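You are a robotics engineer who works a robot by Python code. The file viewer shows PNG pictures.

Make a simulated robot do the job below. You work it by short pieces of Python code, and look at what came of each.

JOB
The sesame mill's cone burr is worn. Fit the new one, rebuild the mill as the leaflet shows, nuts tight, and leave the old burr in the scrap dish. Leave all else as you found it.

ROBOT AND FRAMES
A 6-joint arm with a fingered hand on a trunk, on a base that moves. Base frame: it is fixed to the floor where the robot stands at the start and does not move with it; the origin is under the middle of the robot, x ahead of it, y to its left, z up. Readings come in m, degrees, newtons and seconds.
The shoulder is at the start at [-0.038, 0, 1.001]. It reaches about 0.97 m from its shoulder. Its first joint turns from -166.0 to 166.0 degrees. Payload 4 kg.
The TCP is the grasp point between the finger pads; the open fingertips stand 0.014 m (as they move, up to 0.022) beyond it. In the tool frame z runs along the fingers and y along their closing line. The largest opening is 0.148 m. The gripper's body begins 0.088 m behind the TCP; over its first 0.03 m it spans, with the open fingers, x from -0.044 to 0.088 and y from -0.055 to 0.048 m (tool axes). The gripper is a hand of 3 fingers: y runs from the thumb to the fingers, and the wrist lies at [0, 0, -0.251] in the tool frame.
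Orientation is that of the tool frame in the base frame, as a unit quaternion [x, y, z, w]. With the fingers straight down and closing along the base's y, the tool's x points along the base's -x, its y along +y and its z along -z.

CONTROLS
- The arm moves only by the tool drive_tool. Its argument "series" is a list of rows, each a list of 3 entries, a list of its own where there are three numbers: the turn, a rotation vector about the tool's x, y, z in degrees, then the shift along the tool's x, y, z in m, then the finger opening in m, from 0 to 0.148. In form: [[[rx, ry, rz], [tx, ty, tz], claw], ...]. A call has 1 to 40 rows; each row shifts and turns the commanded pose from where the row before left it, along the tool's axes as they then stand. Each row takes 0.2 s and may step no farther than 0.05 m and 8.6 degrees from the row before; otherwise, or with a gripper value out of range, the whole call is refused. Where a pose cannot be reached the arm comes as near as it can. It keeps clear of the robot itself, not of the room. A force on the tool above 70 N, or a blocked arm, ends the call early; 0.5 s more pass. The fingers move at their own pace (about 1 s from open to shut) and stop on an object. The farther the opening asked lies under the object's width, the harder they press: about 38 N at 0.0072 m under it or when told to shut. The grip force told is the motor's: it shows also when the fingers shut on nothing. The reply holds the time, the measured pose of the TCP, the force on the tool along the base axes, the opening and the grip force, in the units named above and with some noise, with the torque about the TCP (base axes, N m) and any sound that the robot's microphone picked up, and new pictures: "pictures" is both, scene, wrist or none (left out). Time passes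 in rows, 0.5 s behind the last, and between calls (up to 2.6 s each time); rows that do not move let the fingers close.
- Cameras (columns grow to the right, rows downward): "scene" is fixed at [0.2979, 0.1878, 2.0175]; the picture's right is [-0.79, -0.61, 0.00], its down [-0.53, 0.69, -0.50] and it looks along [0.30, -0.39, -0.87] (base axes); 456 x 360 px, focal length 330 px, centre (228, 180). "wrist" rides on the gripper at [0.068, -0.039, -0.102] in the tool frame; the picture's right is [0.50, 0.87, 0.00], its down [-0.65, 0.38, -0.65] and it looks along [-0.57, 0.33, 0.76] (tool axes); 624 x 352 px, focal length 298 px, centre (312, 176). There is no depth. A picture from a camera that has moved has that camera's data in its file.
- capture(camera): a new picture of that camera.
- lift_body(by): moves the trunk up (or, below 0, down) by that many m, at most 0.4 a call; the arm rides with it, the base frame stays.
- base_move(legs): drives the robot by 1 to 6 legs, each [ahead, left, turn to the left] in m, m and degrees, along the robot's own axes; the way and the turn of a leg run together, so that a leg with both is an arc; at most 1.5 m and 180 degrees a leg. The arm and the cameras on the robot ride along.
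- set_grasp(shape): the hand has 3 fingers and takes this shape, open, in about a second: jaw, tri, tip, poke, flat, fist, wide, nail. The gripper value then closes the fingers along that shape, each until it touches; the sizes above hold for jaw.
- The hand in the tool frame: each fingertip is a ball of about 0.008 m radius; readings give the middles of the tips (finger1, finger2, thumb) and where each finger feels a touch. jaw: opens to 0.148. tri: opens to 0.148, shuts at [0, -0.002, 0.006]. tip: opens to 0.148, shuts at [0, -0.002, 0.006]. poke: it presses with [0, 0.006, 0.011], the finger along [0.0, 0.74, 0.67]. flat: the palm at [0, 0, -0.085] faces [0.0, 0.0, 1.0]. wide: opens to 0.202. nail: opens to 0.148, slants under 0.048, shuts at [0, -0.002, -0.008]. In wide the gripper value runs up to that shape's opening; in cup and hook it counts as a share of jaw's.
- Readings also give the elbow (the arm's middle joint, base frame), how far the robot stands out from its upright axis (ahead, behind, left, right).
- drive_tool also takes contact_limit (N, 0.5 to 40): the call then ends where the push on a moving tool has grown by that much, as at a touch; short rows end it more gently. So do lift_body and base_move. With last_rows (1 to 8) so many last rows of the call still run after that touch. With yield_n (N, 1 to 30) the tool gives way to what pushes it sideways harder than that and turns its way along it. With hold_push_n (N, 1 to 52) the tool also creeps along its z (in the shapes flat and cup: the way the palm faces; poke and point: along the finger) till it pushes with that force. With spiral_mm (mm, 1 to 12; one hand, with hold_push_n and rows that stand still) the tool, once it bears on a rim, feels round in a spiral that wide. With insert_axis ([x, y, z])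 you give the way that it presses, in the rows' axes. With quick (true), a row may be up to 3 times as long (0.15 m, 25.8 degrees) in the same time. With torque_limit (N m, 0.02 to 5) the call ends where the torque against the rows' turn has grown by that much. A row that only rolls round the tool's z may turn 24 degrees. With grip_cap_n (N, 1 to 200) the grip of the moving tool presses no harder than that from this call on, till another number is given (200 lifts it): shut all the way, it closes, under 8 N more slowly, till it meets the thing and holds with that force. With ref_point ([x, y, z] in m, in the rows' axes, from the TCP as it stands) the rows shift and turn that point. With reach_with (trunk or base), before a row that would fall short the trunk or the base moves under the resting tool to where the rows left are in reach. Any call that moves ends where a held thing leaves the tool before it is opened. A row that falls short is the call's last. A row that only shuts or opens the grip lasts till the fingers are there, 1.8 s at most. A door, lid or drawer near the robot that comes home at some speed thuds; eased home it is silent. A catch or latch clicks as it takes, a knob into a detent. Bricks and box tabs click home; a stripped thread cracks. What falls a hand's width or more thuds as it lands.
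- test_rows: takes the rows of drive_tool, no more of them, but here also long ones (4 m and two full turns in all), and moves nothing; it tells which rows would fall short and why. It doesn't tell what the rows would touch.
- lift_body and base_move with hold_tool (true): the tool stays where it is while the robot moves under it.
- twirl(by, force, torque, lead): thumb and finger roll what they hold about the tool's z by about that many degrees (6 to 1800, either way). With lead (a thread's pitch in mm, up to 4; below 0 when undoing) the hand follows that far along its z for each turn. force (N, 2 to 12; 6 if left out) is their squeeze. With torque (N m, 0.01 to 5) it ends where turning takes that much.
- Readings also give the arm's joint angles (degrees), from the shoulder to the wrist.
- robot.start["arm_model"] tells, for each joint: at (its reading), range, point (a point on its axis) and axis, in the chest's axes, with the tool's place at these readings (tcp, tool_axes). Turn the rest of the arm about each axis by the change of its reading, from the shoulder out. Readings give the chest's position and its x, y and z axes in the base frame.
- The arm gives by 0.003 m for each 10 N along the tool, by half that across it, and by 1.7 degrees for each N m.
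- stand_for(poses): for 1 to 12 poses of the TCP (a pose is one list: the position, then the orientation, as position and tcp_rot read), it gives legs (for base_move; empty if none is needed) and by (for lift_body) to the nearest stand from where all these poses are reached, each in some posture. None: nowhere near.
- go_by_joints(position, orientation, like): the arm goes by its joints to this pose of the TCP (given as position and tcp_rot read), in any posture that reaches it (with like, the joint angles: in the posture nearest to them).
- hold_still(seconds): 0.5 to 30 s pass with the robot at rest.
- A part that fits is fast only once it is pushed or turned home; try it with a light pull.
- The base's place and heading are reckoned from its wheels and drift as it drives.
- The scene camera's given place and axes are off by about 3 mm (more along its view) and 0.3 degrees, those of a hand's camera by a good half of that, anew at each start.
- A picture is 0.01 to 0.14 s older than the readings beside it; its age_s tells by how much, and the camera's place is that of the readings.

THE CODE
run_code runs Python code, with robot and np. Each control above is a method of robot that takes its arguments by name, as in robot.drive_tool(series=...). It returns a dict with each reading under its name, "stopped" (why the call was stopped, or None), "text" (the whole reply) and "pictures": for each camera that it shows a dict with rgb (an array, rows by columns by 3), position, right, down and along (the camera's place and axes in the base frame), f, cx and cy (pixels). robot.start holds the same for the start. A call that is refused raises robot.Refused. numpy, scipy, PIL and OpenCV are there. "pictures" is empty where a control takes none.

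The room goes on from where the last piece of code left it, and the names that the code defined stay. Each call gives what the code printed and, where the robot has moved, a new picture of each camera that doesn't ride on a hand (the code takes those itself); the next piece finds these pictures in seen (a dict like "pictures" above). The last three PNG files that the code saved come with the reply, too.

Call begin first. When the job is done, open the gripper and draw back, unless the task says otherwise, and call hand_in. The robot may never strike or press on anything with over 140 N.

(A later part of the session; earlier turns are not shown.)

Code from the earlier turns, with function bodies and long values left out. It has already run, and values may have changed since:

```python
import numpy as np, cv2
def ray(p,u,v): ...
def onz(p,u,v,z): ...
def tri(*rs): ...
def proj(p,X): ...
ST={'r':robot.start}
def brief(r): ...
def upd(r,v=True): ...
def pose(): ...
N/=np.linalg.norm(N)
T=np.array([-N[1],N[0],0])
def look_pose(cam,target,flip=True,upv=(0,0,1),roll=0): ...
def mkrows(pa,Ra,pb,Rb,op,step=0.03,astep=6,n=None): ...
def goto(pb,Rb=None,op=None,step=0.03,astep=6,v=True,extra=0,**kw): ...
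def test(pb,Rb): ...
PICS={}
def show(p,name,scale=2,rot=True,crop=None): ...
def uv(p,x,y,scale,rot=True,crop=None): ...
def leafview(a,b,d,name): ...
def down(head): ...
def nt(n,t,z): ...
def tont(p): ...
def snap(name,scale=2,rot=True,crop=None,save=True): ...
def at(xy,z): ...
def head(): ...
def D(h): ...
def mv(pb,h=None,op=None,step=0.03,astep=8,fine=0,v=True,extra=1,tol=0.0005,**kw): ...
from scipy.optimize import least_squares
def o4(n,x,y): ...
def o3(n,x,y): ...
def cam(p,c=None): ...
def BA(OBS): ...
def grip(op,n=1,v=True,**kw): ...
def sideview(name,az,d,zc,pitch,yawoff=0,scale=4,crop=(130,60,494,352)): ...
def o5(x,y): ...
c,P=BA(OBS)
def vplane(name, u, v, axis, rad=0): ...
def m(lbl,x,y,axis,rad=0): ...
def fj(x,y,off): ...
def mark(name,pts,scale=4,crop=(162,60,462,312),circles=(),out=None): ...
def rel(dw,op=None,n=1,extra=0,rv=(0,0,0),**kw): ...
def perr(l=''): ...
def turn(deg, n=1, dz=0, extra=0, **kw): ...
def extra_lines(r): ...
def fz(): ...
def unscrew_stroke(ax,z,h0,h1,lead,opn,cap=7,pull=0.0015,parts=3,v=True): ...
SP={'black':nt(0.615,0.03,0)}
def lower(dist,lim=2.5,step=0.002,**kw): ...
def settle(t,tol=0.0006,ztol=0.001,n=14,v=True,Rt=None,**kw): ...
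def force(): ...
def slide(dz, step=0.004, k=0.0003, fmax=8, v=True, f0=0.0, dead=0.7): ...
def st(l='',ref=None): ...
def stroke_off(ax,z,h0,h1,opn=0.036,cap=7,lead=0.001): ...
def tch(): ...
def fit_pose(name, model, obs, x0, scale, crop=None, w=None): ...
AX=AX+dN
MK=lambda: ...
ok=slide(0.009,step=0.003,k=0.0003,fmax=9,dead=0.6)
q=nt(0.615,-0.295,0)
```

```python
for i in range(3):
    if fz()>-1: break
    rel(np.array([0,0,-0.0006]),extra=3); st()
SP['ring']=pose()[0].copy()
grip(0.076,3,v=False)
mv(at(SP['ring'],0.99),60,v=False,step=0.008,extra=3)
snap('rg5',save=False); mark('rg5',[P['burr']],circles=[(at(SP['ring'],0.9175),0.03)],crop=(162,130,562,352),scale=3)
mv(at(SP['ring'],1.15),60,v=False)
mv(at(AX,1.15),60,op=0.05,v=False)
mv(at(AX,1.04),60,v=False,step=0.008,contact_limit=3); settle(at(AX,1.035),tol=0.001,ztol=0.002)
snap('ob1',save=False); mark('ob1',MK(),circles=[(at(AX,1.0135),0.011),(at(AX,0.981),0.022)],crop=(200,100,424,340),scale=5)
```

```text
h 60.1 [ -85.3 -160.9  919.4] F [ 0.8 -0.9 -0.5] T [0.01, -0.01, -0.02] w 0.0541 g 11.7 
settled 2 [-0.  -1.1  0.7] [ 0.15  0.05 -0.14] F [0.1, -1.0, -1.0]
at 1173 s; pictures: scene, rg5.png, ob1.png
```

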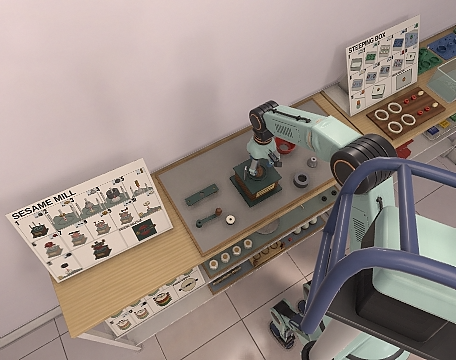

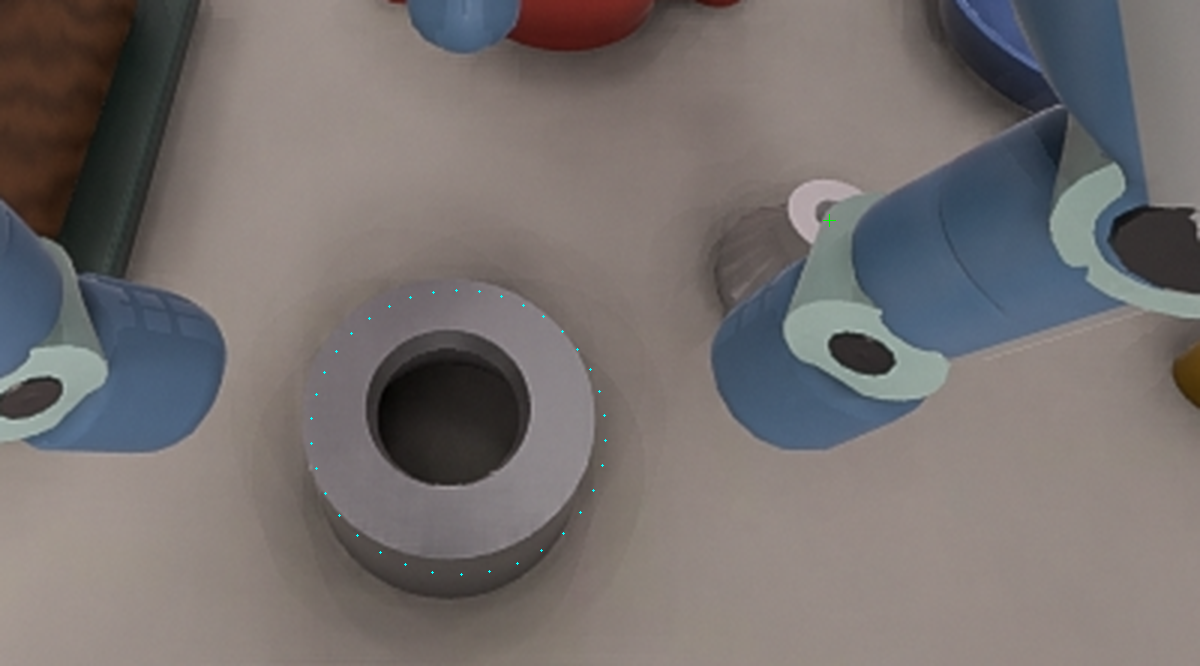

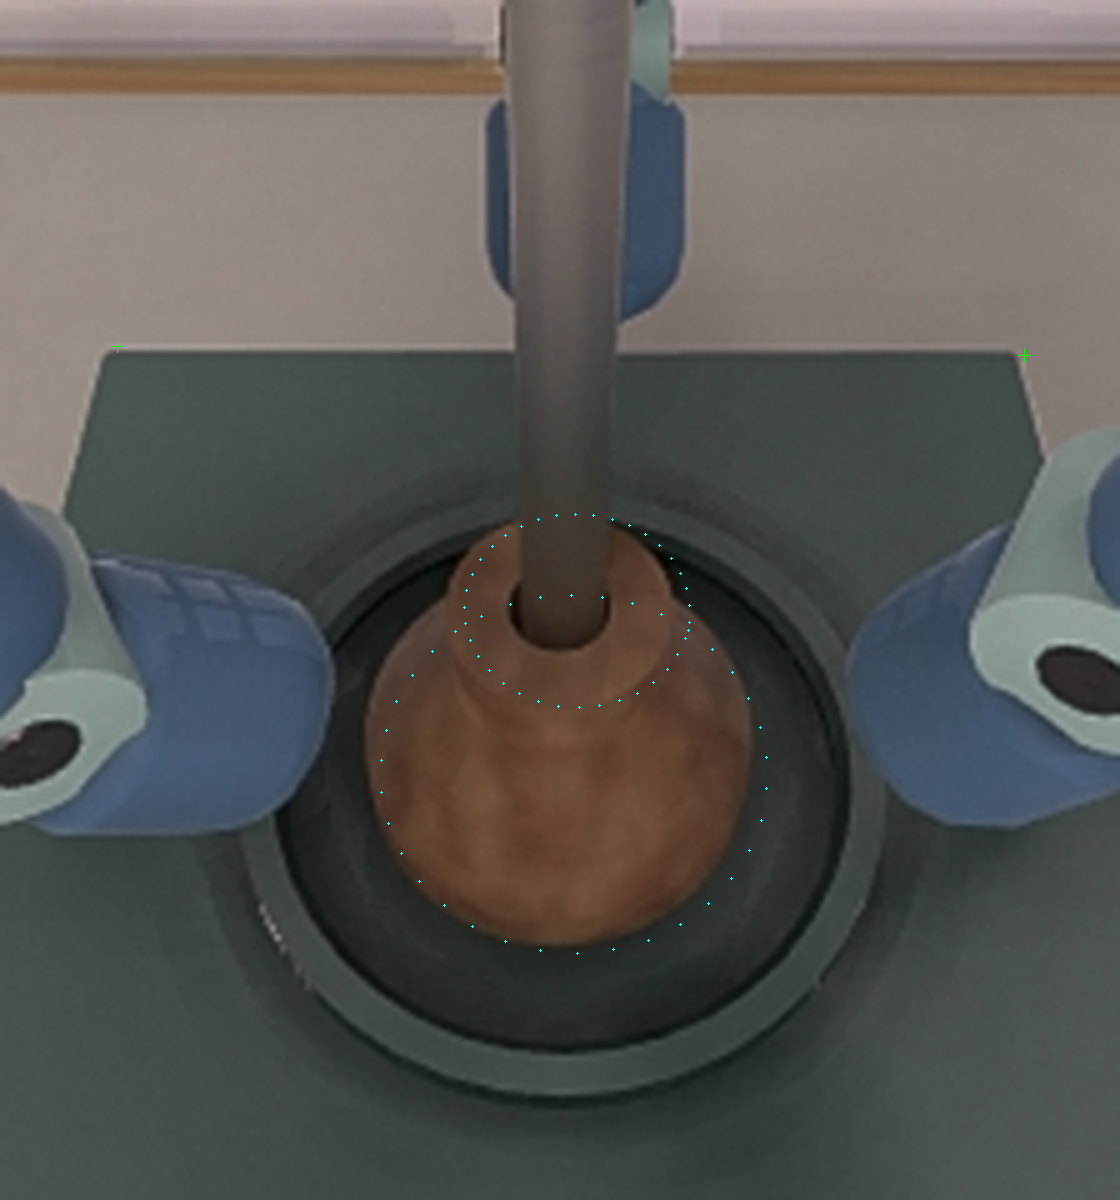

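```python
tq=AX+0.0007*T
mv(at(tq,1.016),60,op=0.04,step=0.004,contact_limit=3,v=False); settle(at(tq,1.016),tol=0.0008); st(); tch()
grip(0.0,6,v=False,grip_cap_n=9); st(); tch()
ok=slide(0.03,step=0.005,k=0.0004,fmax=5,dead=0.5); print(ok); tch()
snap('ob2',save=False); mark('ob2',MK(),crop=(200,100,424,352),scale=4)
```

```text
settled 2 [-0.7  0.1  0.5] [ 0.2   0.16 -0.14] F [-0.1, 0.0, -0.8]
 h 60.1 [  -0.7    0.6 1016.5] F [-0.1  0.  -0.8] T [0.06, -0.02, 0.01] w 0.0402 g 0.0 
   tips [[0.0234, 0.0141, 0.0058], [-0.0235, 0.014, 0.0063], [-0.0004, -0.0283, 0.0055]] touch None
 h 60.1 [  -0.6    0.6 1016.2] F [-0.   0.1  0. ] T [0.02, 0.05, 0.03] w 0.0177 g 9.4 
   tips [[0.0136, 0.0078, 0.0062], [-0.0143, 0.0071, 0.0058], [0.0, -0.017, 0.0051]] touch [[0.0101, 0.0046, 0.006], [-0.0084, 0.0063, 0.0058], [0.001, -0.0093, 0.0055]]
  slide h 60.1 [  -0.2    0.4 1018.8] F [-0.   0.1 -1.6] T [-0.02, 0.0, 0.0] w 0.0176 g 9.0 
  slide h 60.1 [   0.1   -0.1 1024.3] F [ 1.3  0.6 -1.4] T [0.02, -0.01, 0.01] w 0.0175 g 9.2 
  slide h 60.1 [   1.     0.7 1030.1] F [-0.5 -0.6 -1.4] T [0.02, 0.03, -0.01] w 0.0175 g 9.1 
  slide h 60.1 [   1.1   -0.3 1036.6] F [-0.8 -0.2 -1.7] T [0.06, 0.03, -0.02] w 0.0177 g 9.2 
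  slide h 60.1 [   0.4    1.2 1038.8] F [-0.  -0.  -1.6] T [0.06, 0.01, -0.01] w 0.0173 g 8.7 
  slide h 60.1 [   0.3    0.4 1045.4] F [-0.2 -0.7 -1.6] T [0.0, -0.05, 0.01] w 0.0173 g 9.5 
True
   tips [[0.0136, 0.0078, 0.0062], [-0.0143, 0.0071, 0.0058], [0.0, -0.017, 0.0051]] touch [[0.0098, 0.0056, 0.0059], [-0.0088, 0.0055, 0.0063], [0.0004, -0.0096, 0.005]]
at 1184 s; pictures: scene, ob2.png
```

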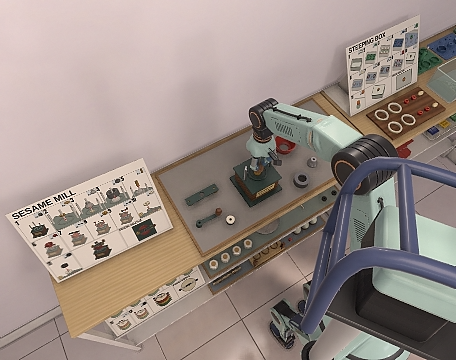

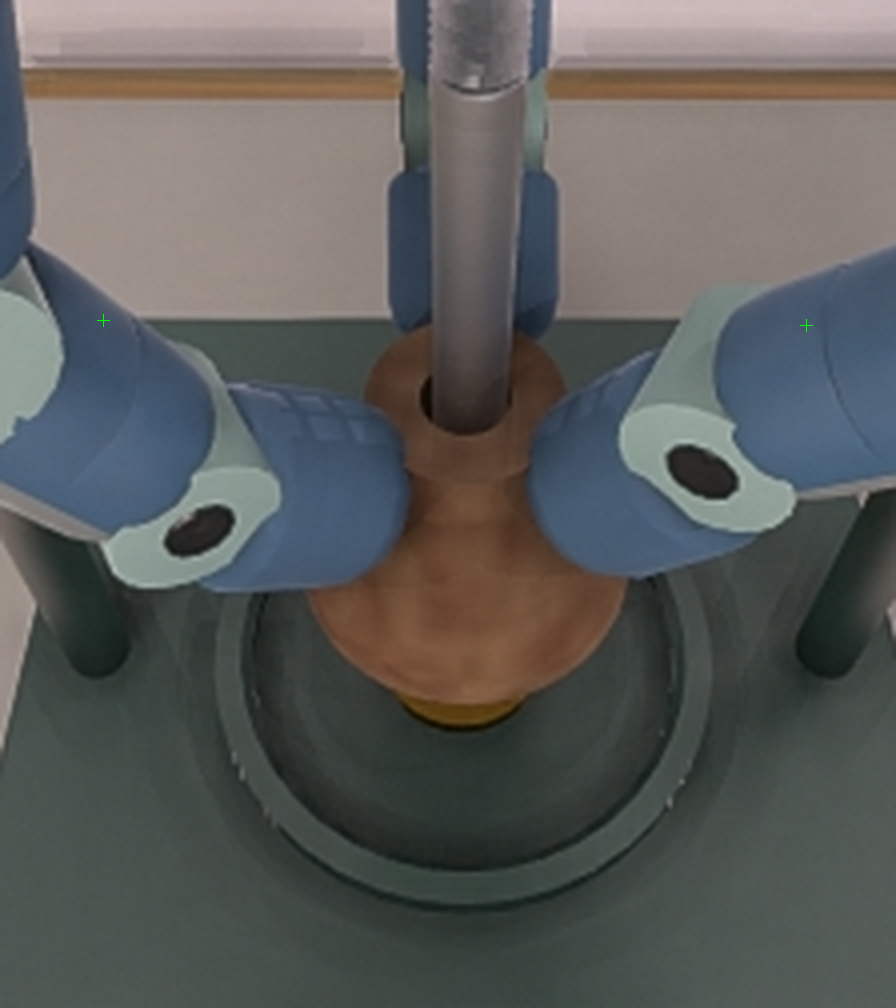

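```python
ok=slide(0.1,step=0.01,k=0.0004,fmax=5,dead=0.5,v=False); st(); print(ok); tch()
def fitcircle(obs,x0):
    # obs: list of (pic,u,v) on the circle; x0=(x,y,z,r)
    rs=[ray(cam(n),u,v) for n,u,v in obs]
    def f(x): return [np.linalg.norm((o+d*(x[2]-o[2])/d[2])[:2]-x[:2])-x[3] for o,d in rs]
    s=least_squares(f,x0,x_scale=0.001); return s.x,np.abs(s.fun).max()
ob=[('a2',)+uv(PICS['a2'],x,y,4,True,(162,100)) for x,y in [(363,128),(587,112),(482,45),(468,194)]]+[('sl5',)+uv(PICS['sl5'],x,y,3,True,(162,60)) for x,y in [(362,255),(728,268),(550,138),(550,391)]]
dish,e=fitcircle(ob,[0.52,-0.73,0.91,0.05]); print(dish,tont(dish[:3]),e)
if ok:
    mv(at(AX,1.165),60,step=0.01,v=False,extra=3)
    snap('ob3',save=False); mark('ob3',MK(),crop=(200,150,424,352),scale=4)
    mv(at(dish,1.165),60,step=0.02,v=False); mv(at(dish,0.955),60,step=0.015,v=False,extra=3); st(); tch()
    snap('ob4',2.5)
```

```text
h 60.1 [  -0.1    0.5 1146.5] F [ 0.1  0.  -1.9] T [0.02, 0.02, -0.03] w 0.0174 g 9.7 
True
   tips [[0.0136, 0.0078, 0.0062], [-0.0132, 0.0071, 0.0067], [0.0003, -0.0161, 0.0055]] touch [[0.01, 0.0054, 0.0052], [-0.0078, 0.0066, 0.0054], [0.0011, -0.0102, 0.0046]]
[ 0.5291 -0.7359  0.9116  0.0542] [ 0.7538 -0.5033  0.9116] 0.0012665018122298977
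 h 60.0 [  55.9 -373.7  957.8] F [-0.1  0.2 -1.8] T [-0.02, 0.01, -0.03] w 0.0171 g 8.8 
   tips [[0.0135, 0.0084, 0.0062], [-0.014, 0.0076, 0.0057], [0.0003, -0.0161, 0.0055]] touch [[0.0098, 0.0041, 0.0057], [-0.0083, 0.006, 0.0065], [0.0014, -0.0102, 0.005]]
at 1203 s; pictures: scene, ob3.png, ob4.png
```

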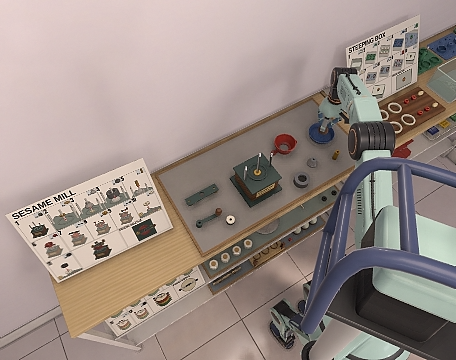

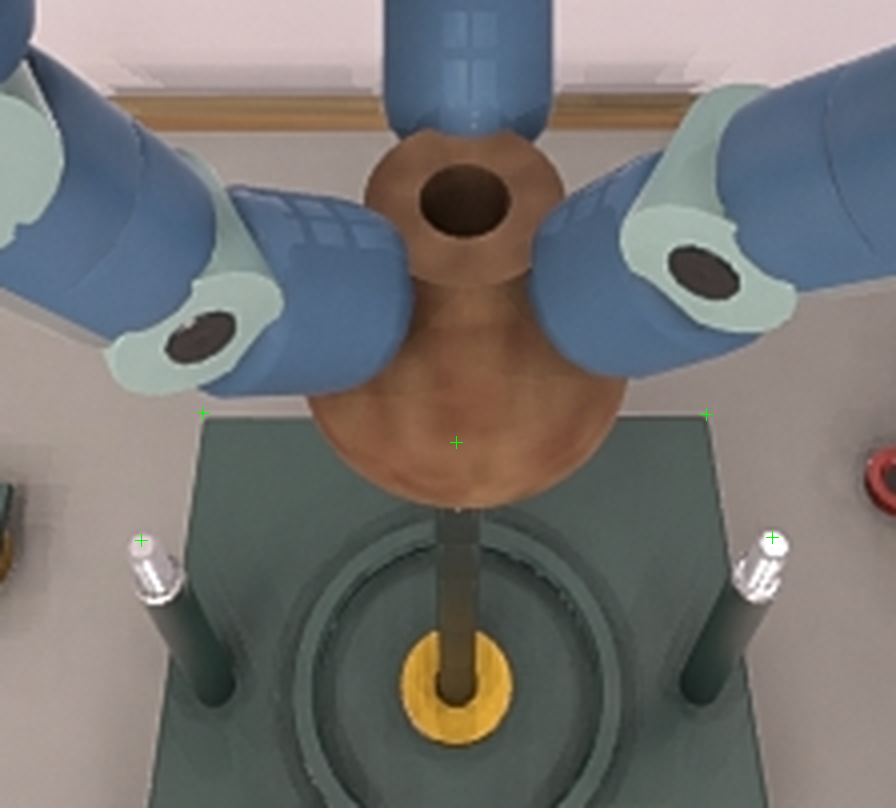

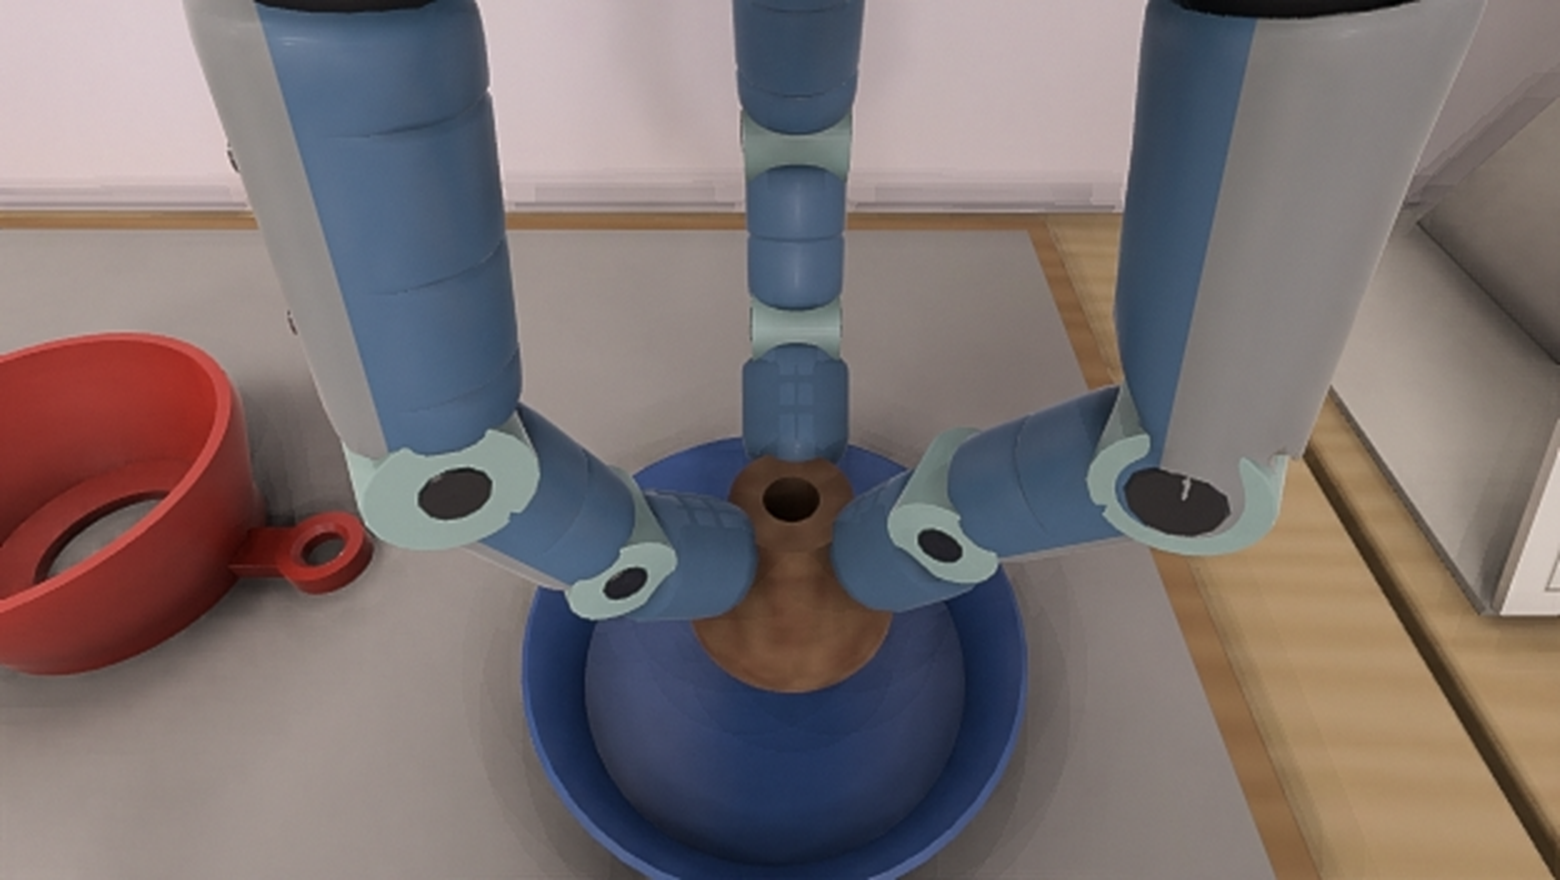

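```python
print(ST['r']['joint angles'],extra_lines(ST['r']))
lower(0.038,lim=2.5,step=0.0015); upd(robot.hold_still(seconds=0.5),False); st()
for i in range(3):
    if fz()>-0.8: break
    rel(np.array([0,0,-0.0007]),extra=3); st()
if fz()>-0.8:
    grip(0.04,3,v=False)
    mv(at(dish,1.0),60,v=False,step=0.008,extra=3)
    snap('ob5',3,crop=(162,130,462,352))
    NB=at(P['burr'],0)
    mv(at(NB,1.0),60,v=False); mv(at(NB,0.955),60,v=False,step=0.01,extra=3)
    snap('nb1',save=False); mark('nb1',[at(NB,0.9225)],circles=[(at(NB,0.9225),0.011),(at(NB,0.8895),0.022)],crop=(212,160,412,352),scale=5)
```

```text
[33.7, 49.2, 0.0, 55.6, 4.7, 68.4, -94.3] []
lower h 60.0 [  56.1 -370.7  927.6] F [ 0.8  0.  -1. ] T [-0.02, 0.02, 0.0] w 0.0164 g 9.1 ['stopped in row 22: the force on the tool changed by as much as was ask']
 h 60.0 [  56.  -370.6  927.5] F [ 0.3 -0.5 -0.2] T [0.01, 0.01, -0.02] w 0.0164 g 9.0
at 1216 s; pictures: scene, ob5.png, nb1.png
```

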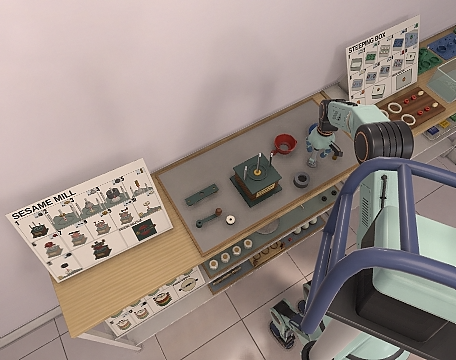

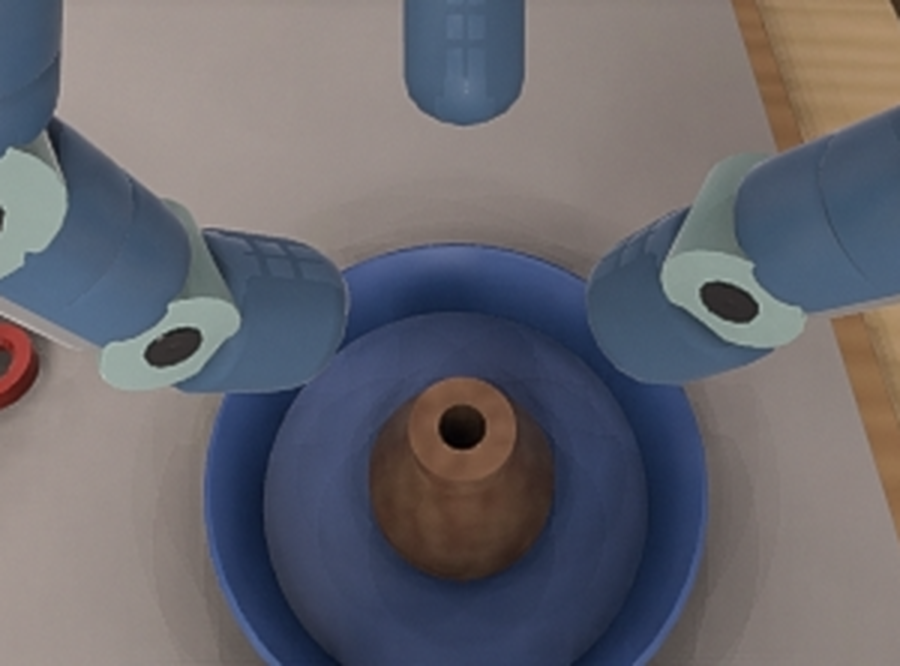

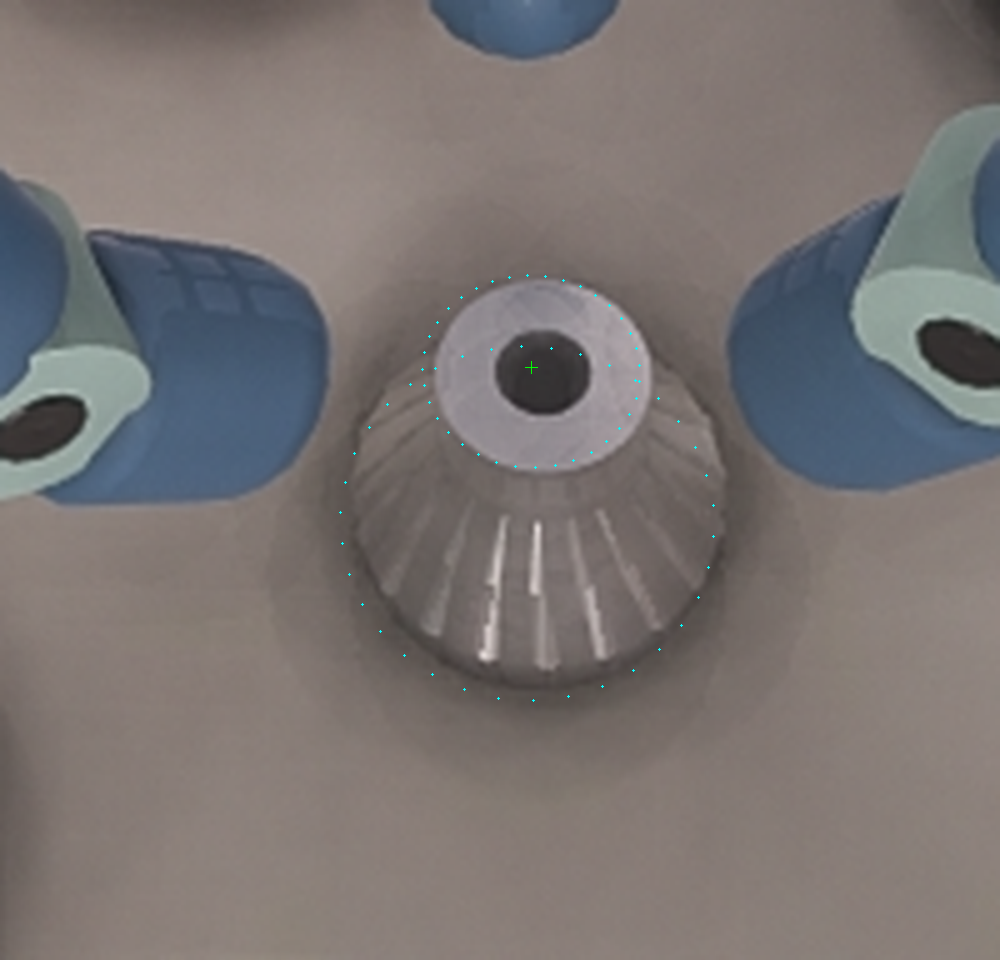

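```python
def locate(name,x,y,scale,crop,z):
    return onz(cam(name),*uv(PICS[name],x,y,scale,True,crop),z)
NB=at(locate('nb1',543,372,5,(212,160),0.922),0); print(tont(NB))
ST['ref']=NB
mv(at(NB,0.9245),60,step=0.004,contact_limit=3,v=False); settle(at(NB,0.9245),tol=0.0007); st(); tch()
snap('nb2',save=False); mark('nb2',[at(NB,0.922)],circles=[(at(NB,0.922),0.011),(at(NB,0.8895),0.022)],crop=(212,130,412,322),scale=4)
grip(0.0,6,v=False,grip_cap_n=9); st(); tch()
mv(at(NB,0.94),60,step=0.003,v=False,extra=3); st(); tch()
ST['ref']=AX
mv(at(NB,1.165),60,step=0.015,v=False); mv(at(AX,1.165),60,step=0.02,v=False)
mv(at(AX,1.142),60,step=0.005,v=False); settle(at(AX,1.142),tol=0.0006); st(); tch()
snap('nb3',save=False); mark('nb3',MK(),circles=[(at(AX,0.981),0.0125)],crop=(200,150,424,352),scale=5)
```

```text
[ 0.6603 -0.3836  0.    ]
settled 2 [ 0.4 -0.3 -0.2] [-0.31 -0.11 -0.25] F [-0.1, 0.5, 0.1]
 h 60.2 [  0.4  -0.1 924.3] F [-0.1  0.5  0.1] T [-0.01, 0.01, -0.02] w 0.0405 g 0.2 
   tips [[0.0236, 0.0138, 0.0059], [-0.0256, 0.0147, 0.0053], [-0.0003, -0.0282, 0.0057]] touch None
 h 60.2 [  0.3  -0.1 924.1] F [0.2 0.1 0.1] T [0.0, -0.03, 0.01] w 0.0163 g 8.5 
   tips [[0.014, 0.0075, 0.0062], [-0.0141, 0.0076, 0.0054], [0.0, -0.0161, 0.007]] touch [[0.0094, 0.0038, 0.0058], [-0.01, 0.0054, 0.0067], [0.0011, -0.0098, 0.0059]]
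 h 60.2 [  0.5   0.6 940.6] F [-0.1  0.1 -1.7] T [-0.01, -0.01, -0.01] w 0.0162 g 8.8 
   tips [[0.014, 0.0075, 0.0062], [-0.0141, 0.0076, 0.0054], [0.0, -0.0161, 0.007]] touch [[0.0087, 0.0043, 0.0056], [-0.0104, 0.0059, 0.0057], [0.0007, -0.01, 0.006]]
settled 2 [ 0.4 -0.1  0.6] [-0.21  0.1   0.27] F [0.4, -0.1, -1.2]
 h 59.7 [   0.4    0.  1142.6] F [ 0.4 -0.1 -1.2] T [0.03, 0.03, 0.03] w 0.0155 g 9.2 
   tips [[0.0143, 0.0077, 0.0058], [-0.014, 0.0091, 0.0064], [-0.0005, -0.0155, 0.0057]] touch [[0.0105, 0.0049, 0.0057], [-0.0091, 0.006, 0.0052], [0.0011, -0.0099, 0.006]]
at 1233 s; pictures: scene, nb2.png, nb3.png
```

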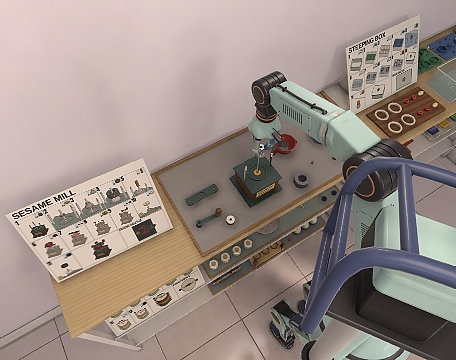

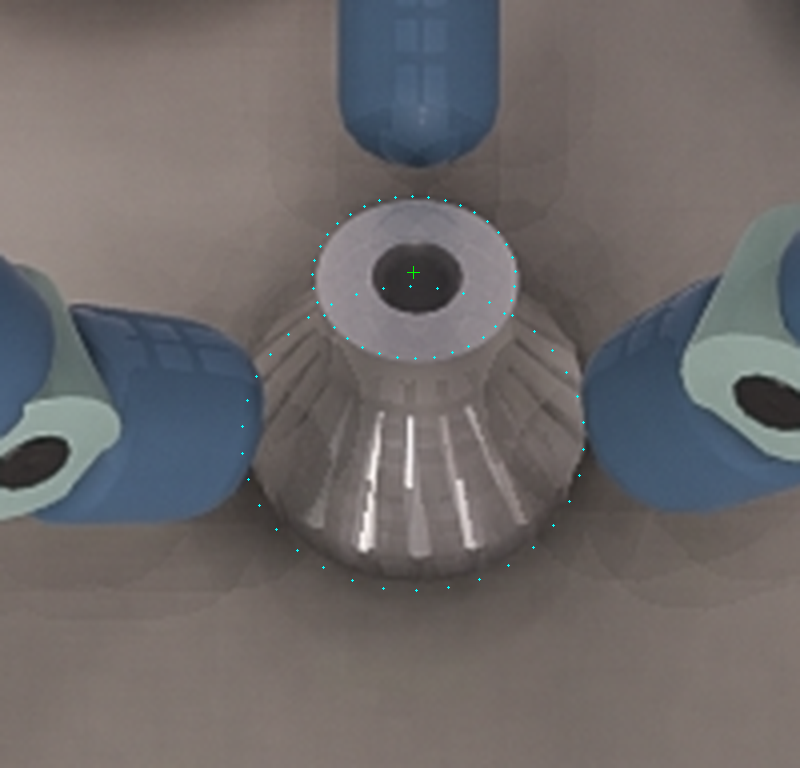

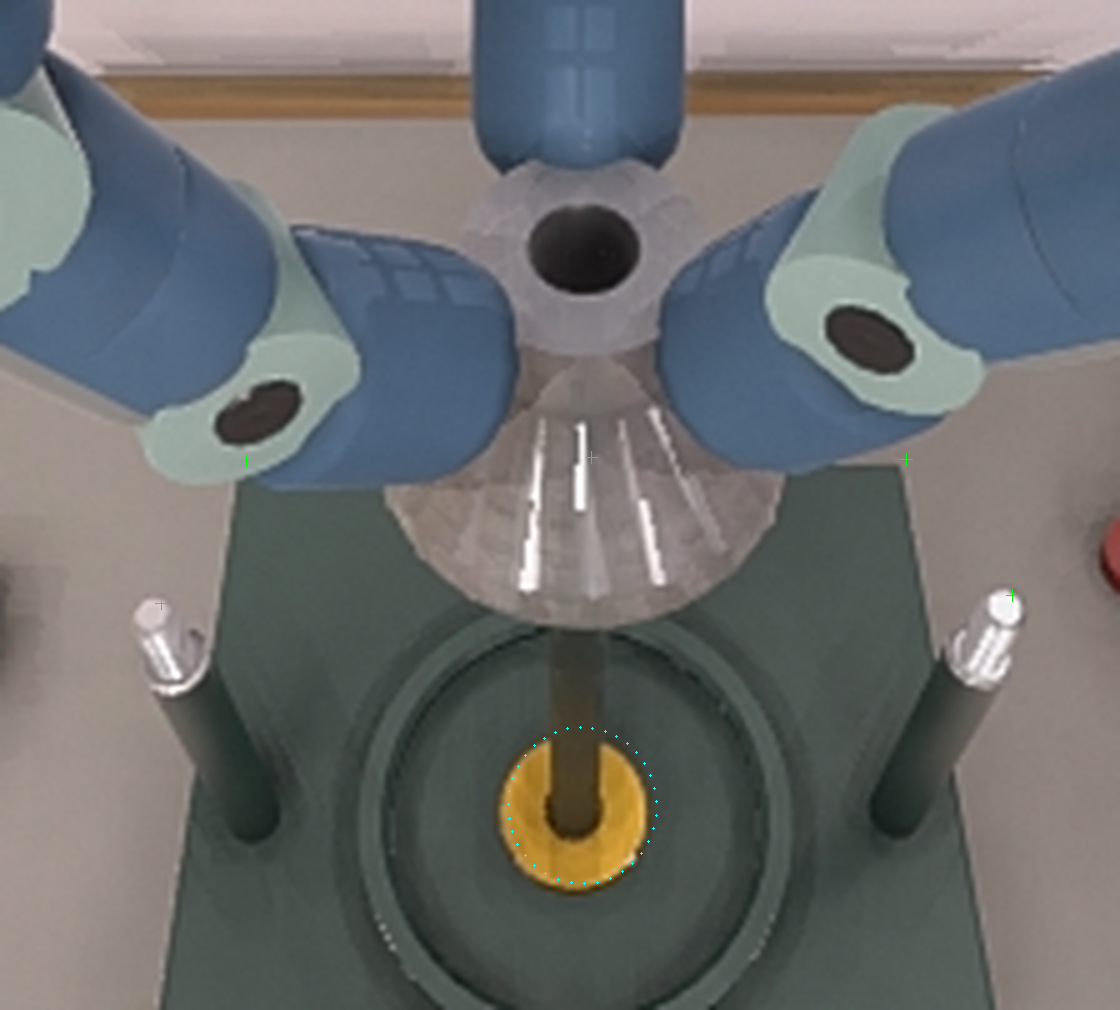

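```python
def rel_ax(X): return (tont(X-AX)*1000).round(1)
cr=(200,150)
a=locate('nb3',152,611,5,cr,1.063);b=locate('nb3',1003,604,5,cr,1.063);w=locate('nb3',574,812,5,cr,0.981)
print('studs',rel_ax(a),rel_ax(b),'washer',rel_ax(w))
zt=pose()[0][2]
top=locate('nb3',584,249,5,cr,zt-0.0023);nearb=locate('nb3',585,627,5,cr,zt-0.0023-0.0315)
print('cone top',rel_ax(top),'near rim',rel_ax(nearb))
print('ref on mat: near rim',(tont(locate('nb2',417,578,4,(212,130),0.8905)-locate('nb2',417,277,4,(212,130),0.922))*1000).round(1))
```

```text
studs [  -1.   55. 1063.] [  -1.1  -52.6 1063. ] washer [ -1.5   1.3 981. ]
cone top [  -1.9    1.1 1140.3] near rim [ -22.6    1.2 1108.8]
ref on mat: near rim [-20.3   0.  -31.5]
at 1233 s; pictures: none, as the robot has not moved
```

```python
rel(0.0007*N+[0,0,-0.003],extra=2); st()
lower(0.016,lim=3,step=0.001); upd(robot.hold_still(seconds=0.5),False); st(); tch()
snap('nb4',save=False); mark('nb4',MK(),circles=[(at(AX,0.981),0.0125)],crop=(200,150,424,352),scale=4)
```

```text
h 59.7 [   0.4    0.8 1139.5] F [-0.1 -0.1 -1.7] T [0.0, -0.01, 0.02] w 0.0166 g 8.9 
lower h 59.7 [   1.     2.3 1123.2] F [ 0.1 -0.2 -1.6] T [0.0, -0.02, -0.03] w 0.0169 g 9.3 
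 h 59.7 [   1.     2.3 1123.2] F [-0.4 -0.2 -1.8] T [0.01, 0.03, 0.0] w 0.0169 g 8.8 
   tips [[0.0143, 0.0077, 0.0058], [-0.0138, 0.0085, 0.006], [0.0006, -0.0159, 0.0057]] touch [[0.0101, 0.0058, 0.0052], [-0.0084, 0.0058, 0.0062], [0.0004, -0.0103, 0.0047]]
at 1238 s; pictures: scene, nb4.png
```

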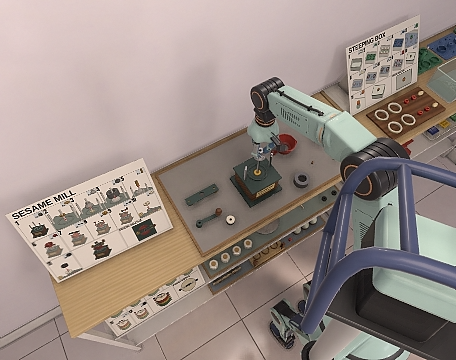

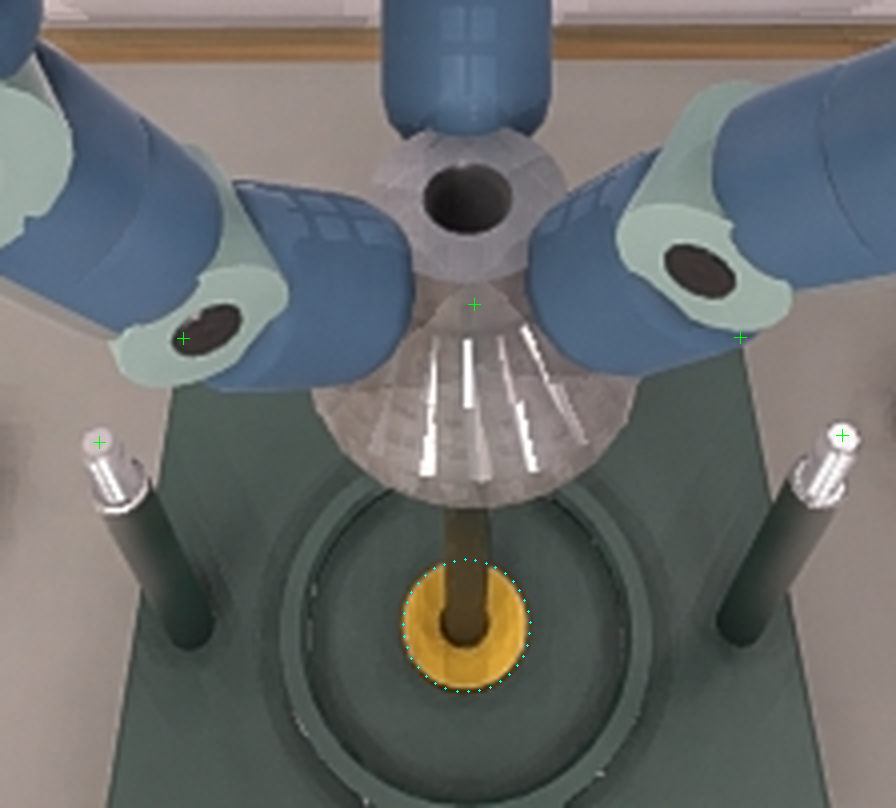

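```python
rel(-0.0008*T+[0,0,-0.004],extra=3); st()
ok=slide(-0.024,step=0.004,k=0.0004,fmax=4,f0=-1.6,dead=0.5); print(ok)
if ok:
    ok=slide(1.022-pose()[0][2],step=0.007,k=0.0004,fmax=4,f0=-1.6,dead=0.5,v=False); st(); print(ok)
if ok:
    lower(0.009,lim=3,step=0.001); upd(robot.hold_still(seconds=0.5),False); st(); tch()
snap('nb5',save=False); mark('nb5',MK(),circles=[(at(AX,1.0135),0.011)],crop=(200,100,424,330),scale=4)
```

```text
h 59.7 [   0.9    1.  1118.5] F [-0.3 -0.1 -1.3] T [0.0, -0.01, 0.01] w 0.0169 g 9.4 
  slide h 59.7 [  -1.     1.4 1114.4] F [-0.6 -0.3 -1.4] T [0.02, -0.01, -0.03] w 0.0168 g 9.3 
  slide h 59.7 [  -0.6    1.7 1110. ] F [ 0.2 -1.3 -0.9] T [0.0, 0.04, 0.0] w 0.0168 g 9.1 
  slide h 59.7 [  -0.1    1.5 1105.8] F [ 0.  -0.1 -1.9] T [-0.03, 0.01, 0.0] w 0.0168 g 9.6 
  slide h 59.7 [  -0.9    1.1 1101.6] F [ 0.4  0.1 -1.6] T [0.0, -0.02, -0.01] w 0.0168 g 9.9 
  slide h 59.7 [   0.6    1.4 1099.3] F [ 0.3 -0.1 -1.5] T [-0.04, 0.03, 0.02] w 0.0168 g 9.3 
  slide h 59.7 [   1.     0.5 1093.8] F [-0.4  0.3 -1.8] T [0.05, 0.02, 0.02] w 0.0168 g 9.5 
True
 h 59.7 [   1.2    1.3 1023.2] F [-0.1 -0.3 -1.8] T [0.0, -0.02, 0.0] w 0.0164 g 8.9 
True
lower h 59.7 [   0.2    0.7 1016.3] F [-0.6  0.6 -0.1] T [0.03, 0.02, 0.0] w 0.0166 g 8.5 ['stopped in row 9: the force on the tool changed by as much as was aske']
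 h 59.7 [   0.5    0.6 1016.4] F [-1.   1.   0.5] T [0.03, 0.0, -0.01] w 0.0166 g 9.3 
   tips [[0.0137, 0.0068, 0.0055], [-0.0138, 0.0085, 0.006], [0.0, -0.0157, 0.0064]] touch [[0.0106, 0.0039, 0.0065], [-0.009, 0.006, 0.0064], [0.001, -0.0112, 0.0054]]
at 1257 s; pictures: scene, nb5.png
```

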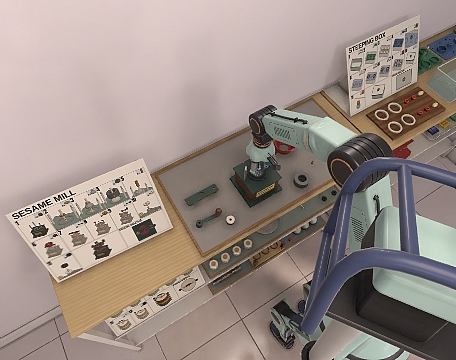

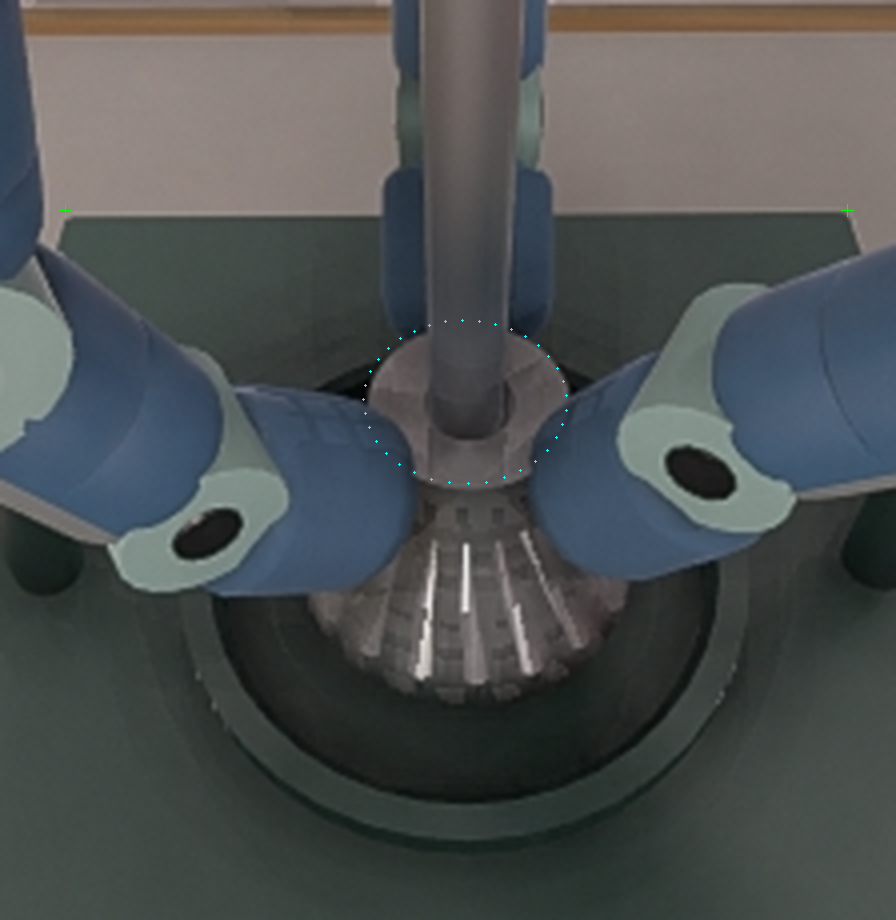

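```python
grip(0.044,3,v=False)
mv(at(AX,1.05),60,step=0.008,v=False,extra=3)
snap('nb6',save=False); mark('nb6',MK(),circles=[(at(AX,1.0135),0.011)],crop=(200,130,424,352),scale=3)
mv(at(AX,1.15),60,step=0.015,v=False)
RG=at(locate('rg5',449,407,3,(162,130),0.9175),0); print(tont(RG),tont(SP['ring']))
ST['ref']=RG
mv(at(RG,1.15),60,op=0.076,v=False); mv(at(RG,0.95),60,v=False,step=0.02)
mv(at(RG,0.9205),60,step=0.004,contact_limit=3,v=False); settle(at(RG,0.9205),tol=0.0008,ztol=0.0007); st(); tch()
snap('rg6',save=False); mark('rg6',[at(RG,0.9175)],circles=[(at(RG,0.9175),0.03)],crop=(180,110,444,330),scale=3)
```

```text
[ 0.6162 -0.2928  0.    ] [ 0.6142 -0.2946  0.9194]
settled 1 [-0.5 -0.1  0.6] [-0.05  0.15 -0.4 ] F [0.4, 0.0, -0.7]
 h 60.4 [ -0.4  -0.3 921.1] F [ 0.4  0.  -0.7] T [0.0, -0.01, -0.01] w 0.0762 g 0.1 
   tips [[0.0399, 0.022, 0.0065], [-0.04, 0.023, 0.0055], [-0.0008, -0.0455, 0.0054]] touch None
at 1269 s; pictures: scene, nb6.png, rg6.png
```

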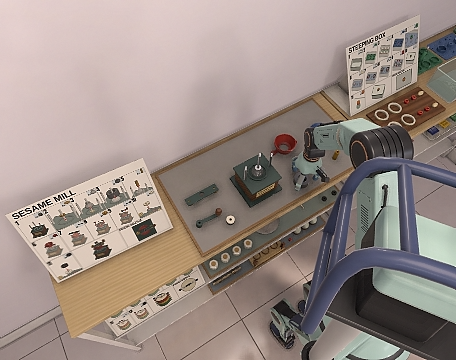

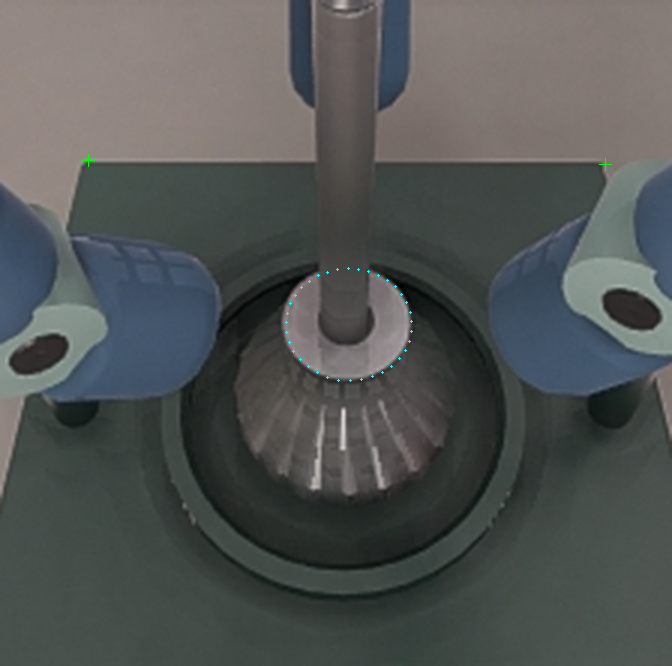

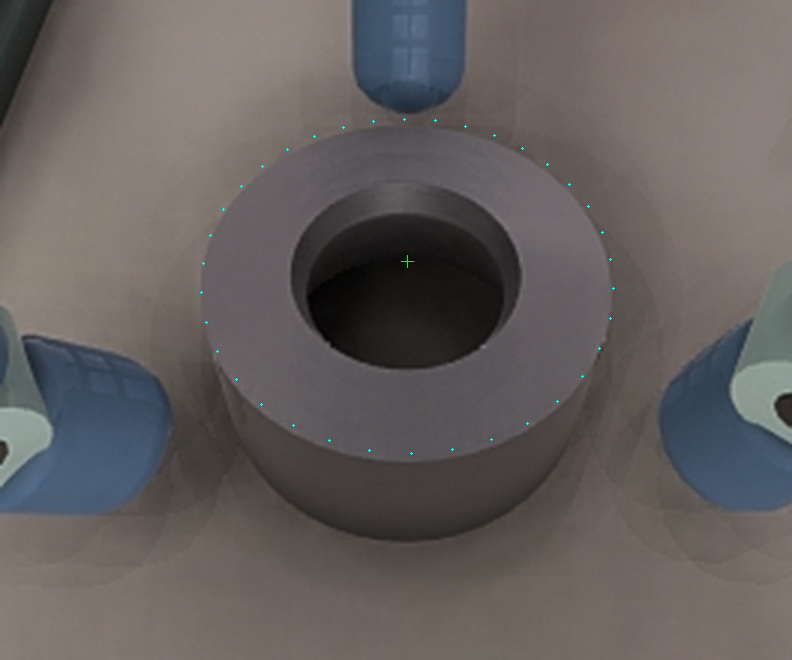

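```python
settle(at(RG-0.0005*N,0.9200),tol=0.0009,ztol=0.0004); st()
grip(0.0,7,v=False,grip_cap_n=12); st(); tch()
mv(at(RG,0.928),60,step=0.002,v=False,extra=3); upd(robot.hold_still(seconds=1.5),False); st(); tch()
snap('rg7',3,crop=(180,110,444,330))
```

```text
settled 7 [-0.5 -0.2  0.4] [0.   0.   0.11] F [-0.8, 0.4, -0.1]
 h 59.9 [ -1.   -0.3 920.4] F [-0.8  0.4 -0.1] T [0.0, 0.0, -0.04] w 0.0762 g 0.0 
 h 59.9 [ -0.9  -0.5 919.9] F [ 0.1 -0.3  0. ] T [0.0, -0.01, 0.02] w 0.0548 g 12.0 
   tips [[0.031, 0.0176, 0.0051], [-0.0326, 0.0182, 0.005], [-0.0001, -0.0329, 0.0053]] touch [[0.0268, 0.0156, 0.0053], [-0.027, 0.0171, 0.0061], [-0.0011, -0.0283, 0.0046]]
 h 60.4 [ -0.8   0.  929.2] F [ 0.2 -0.1 -2.6] T [0.01, 0.02, -0.03] w 0.0545 g 11.5 
   tips [[0.0296, 0.0184, 0.0046], [-0.0326, 0.0182, 0.005], [-0.0001, -0.0329, 0.0053]] touch [[0.025, 0.0168, 0.0049], [-0.0266, 0.0173, 0.006], [-0.0009, -0.0283, 0.0057]]
at 1280 s; pictures: scene, rg7.png
```

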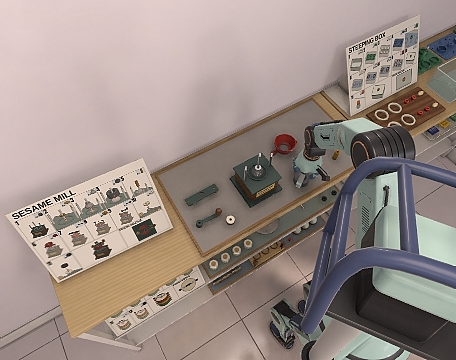

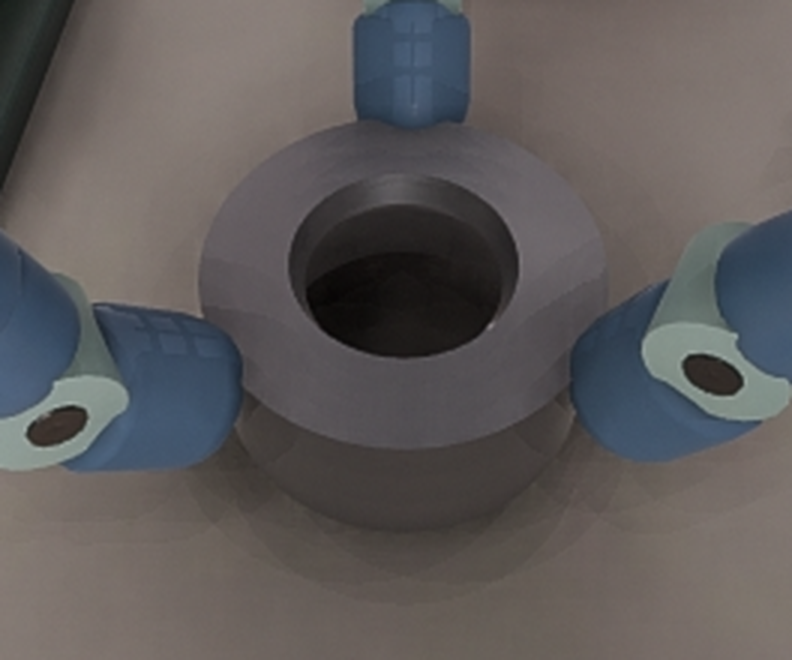

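```python
ST['ref']=AX
mv(at(RG,1.16),60,step=0.012,v=False); mv(at(AX,1.16),60,step=0.012,v=False); tch()
mv(at(AX,1.05),60,step=0.006,v=False,contact_limit=4); st()
mv(at(AX,1.021),60,step=0.004,v=False,contact_limit=4); settle(at(AX-0.0005*N-0.0005*T,1.02),tol=0.0007); st(); tch()
snap('rg8',save=False); mark('rg8',MK(),circles=[(at(AX,0.983),0.0322)],crop=(200,110,424,330),scale=5)
```

```text
tips [[0.0297, 0.019, 0.0063], [-0.0326, 0.0194, 0.0059], [0.0002, -0.0322, 0.0051]] touch [[0.0252, 0.0178, 0.0062], [-0.0271, 0.0175, 0.0059], [-0.0013, -0.0273, 0.0051]]
 h 59.7 [   1.5   -0.4 1048. ] F [-0.1 -0.1 -3.1] T [-0.02, 0.01, 0.01] w 0.0547 g 12.0 
settled 2 [ 0.1 -0.5 -0.3] [ 0.15  0.05 -0.14] F [-0.3, 0.5, -2.7]
 h 60.1 [  -0.2   -0.9 1019.7] F [-0.3  0.5 -2.7] T [0.01, -0.01, 0.0] w 0.0548 g 12.2 
   tips [[0.0296, 0.0199, 0.0052], [-0.0326, 0.0194, 0.0059], [0.0002, -0.0322, 0.0051]] touch [[0.0244, 0.0171, 0.0048], [-0.0276, 0.018, 0.006], [-0.0005, -0.027, 0.0051]]
at 1296 s; pictures: scene, rg8.png
```

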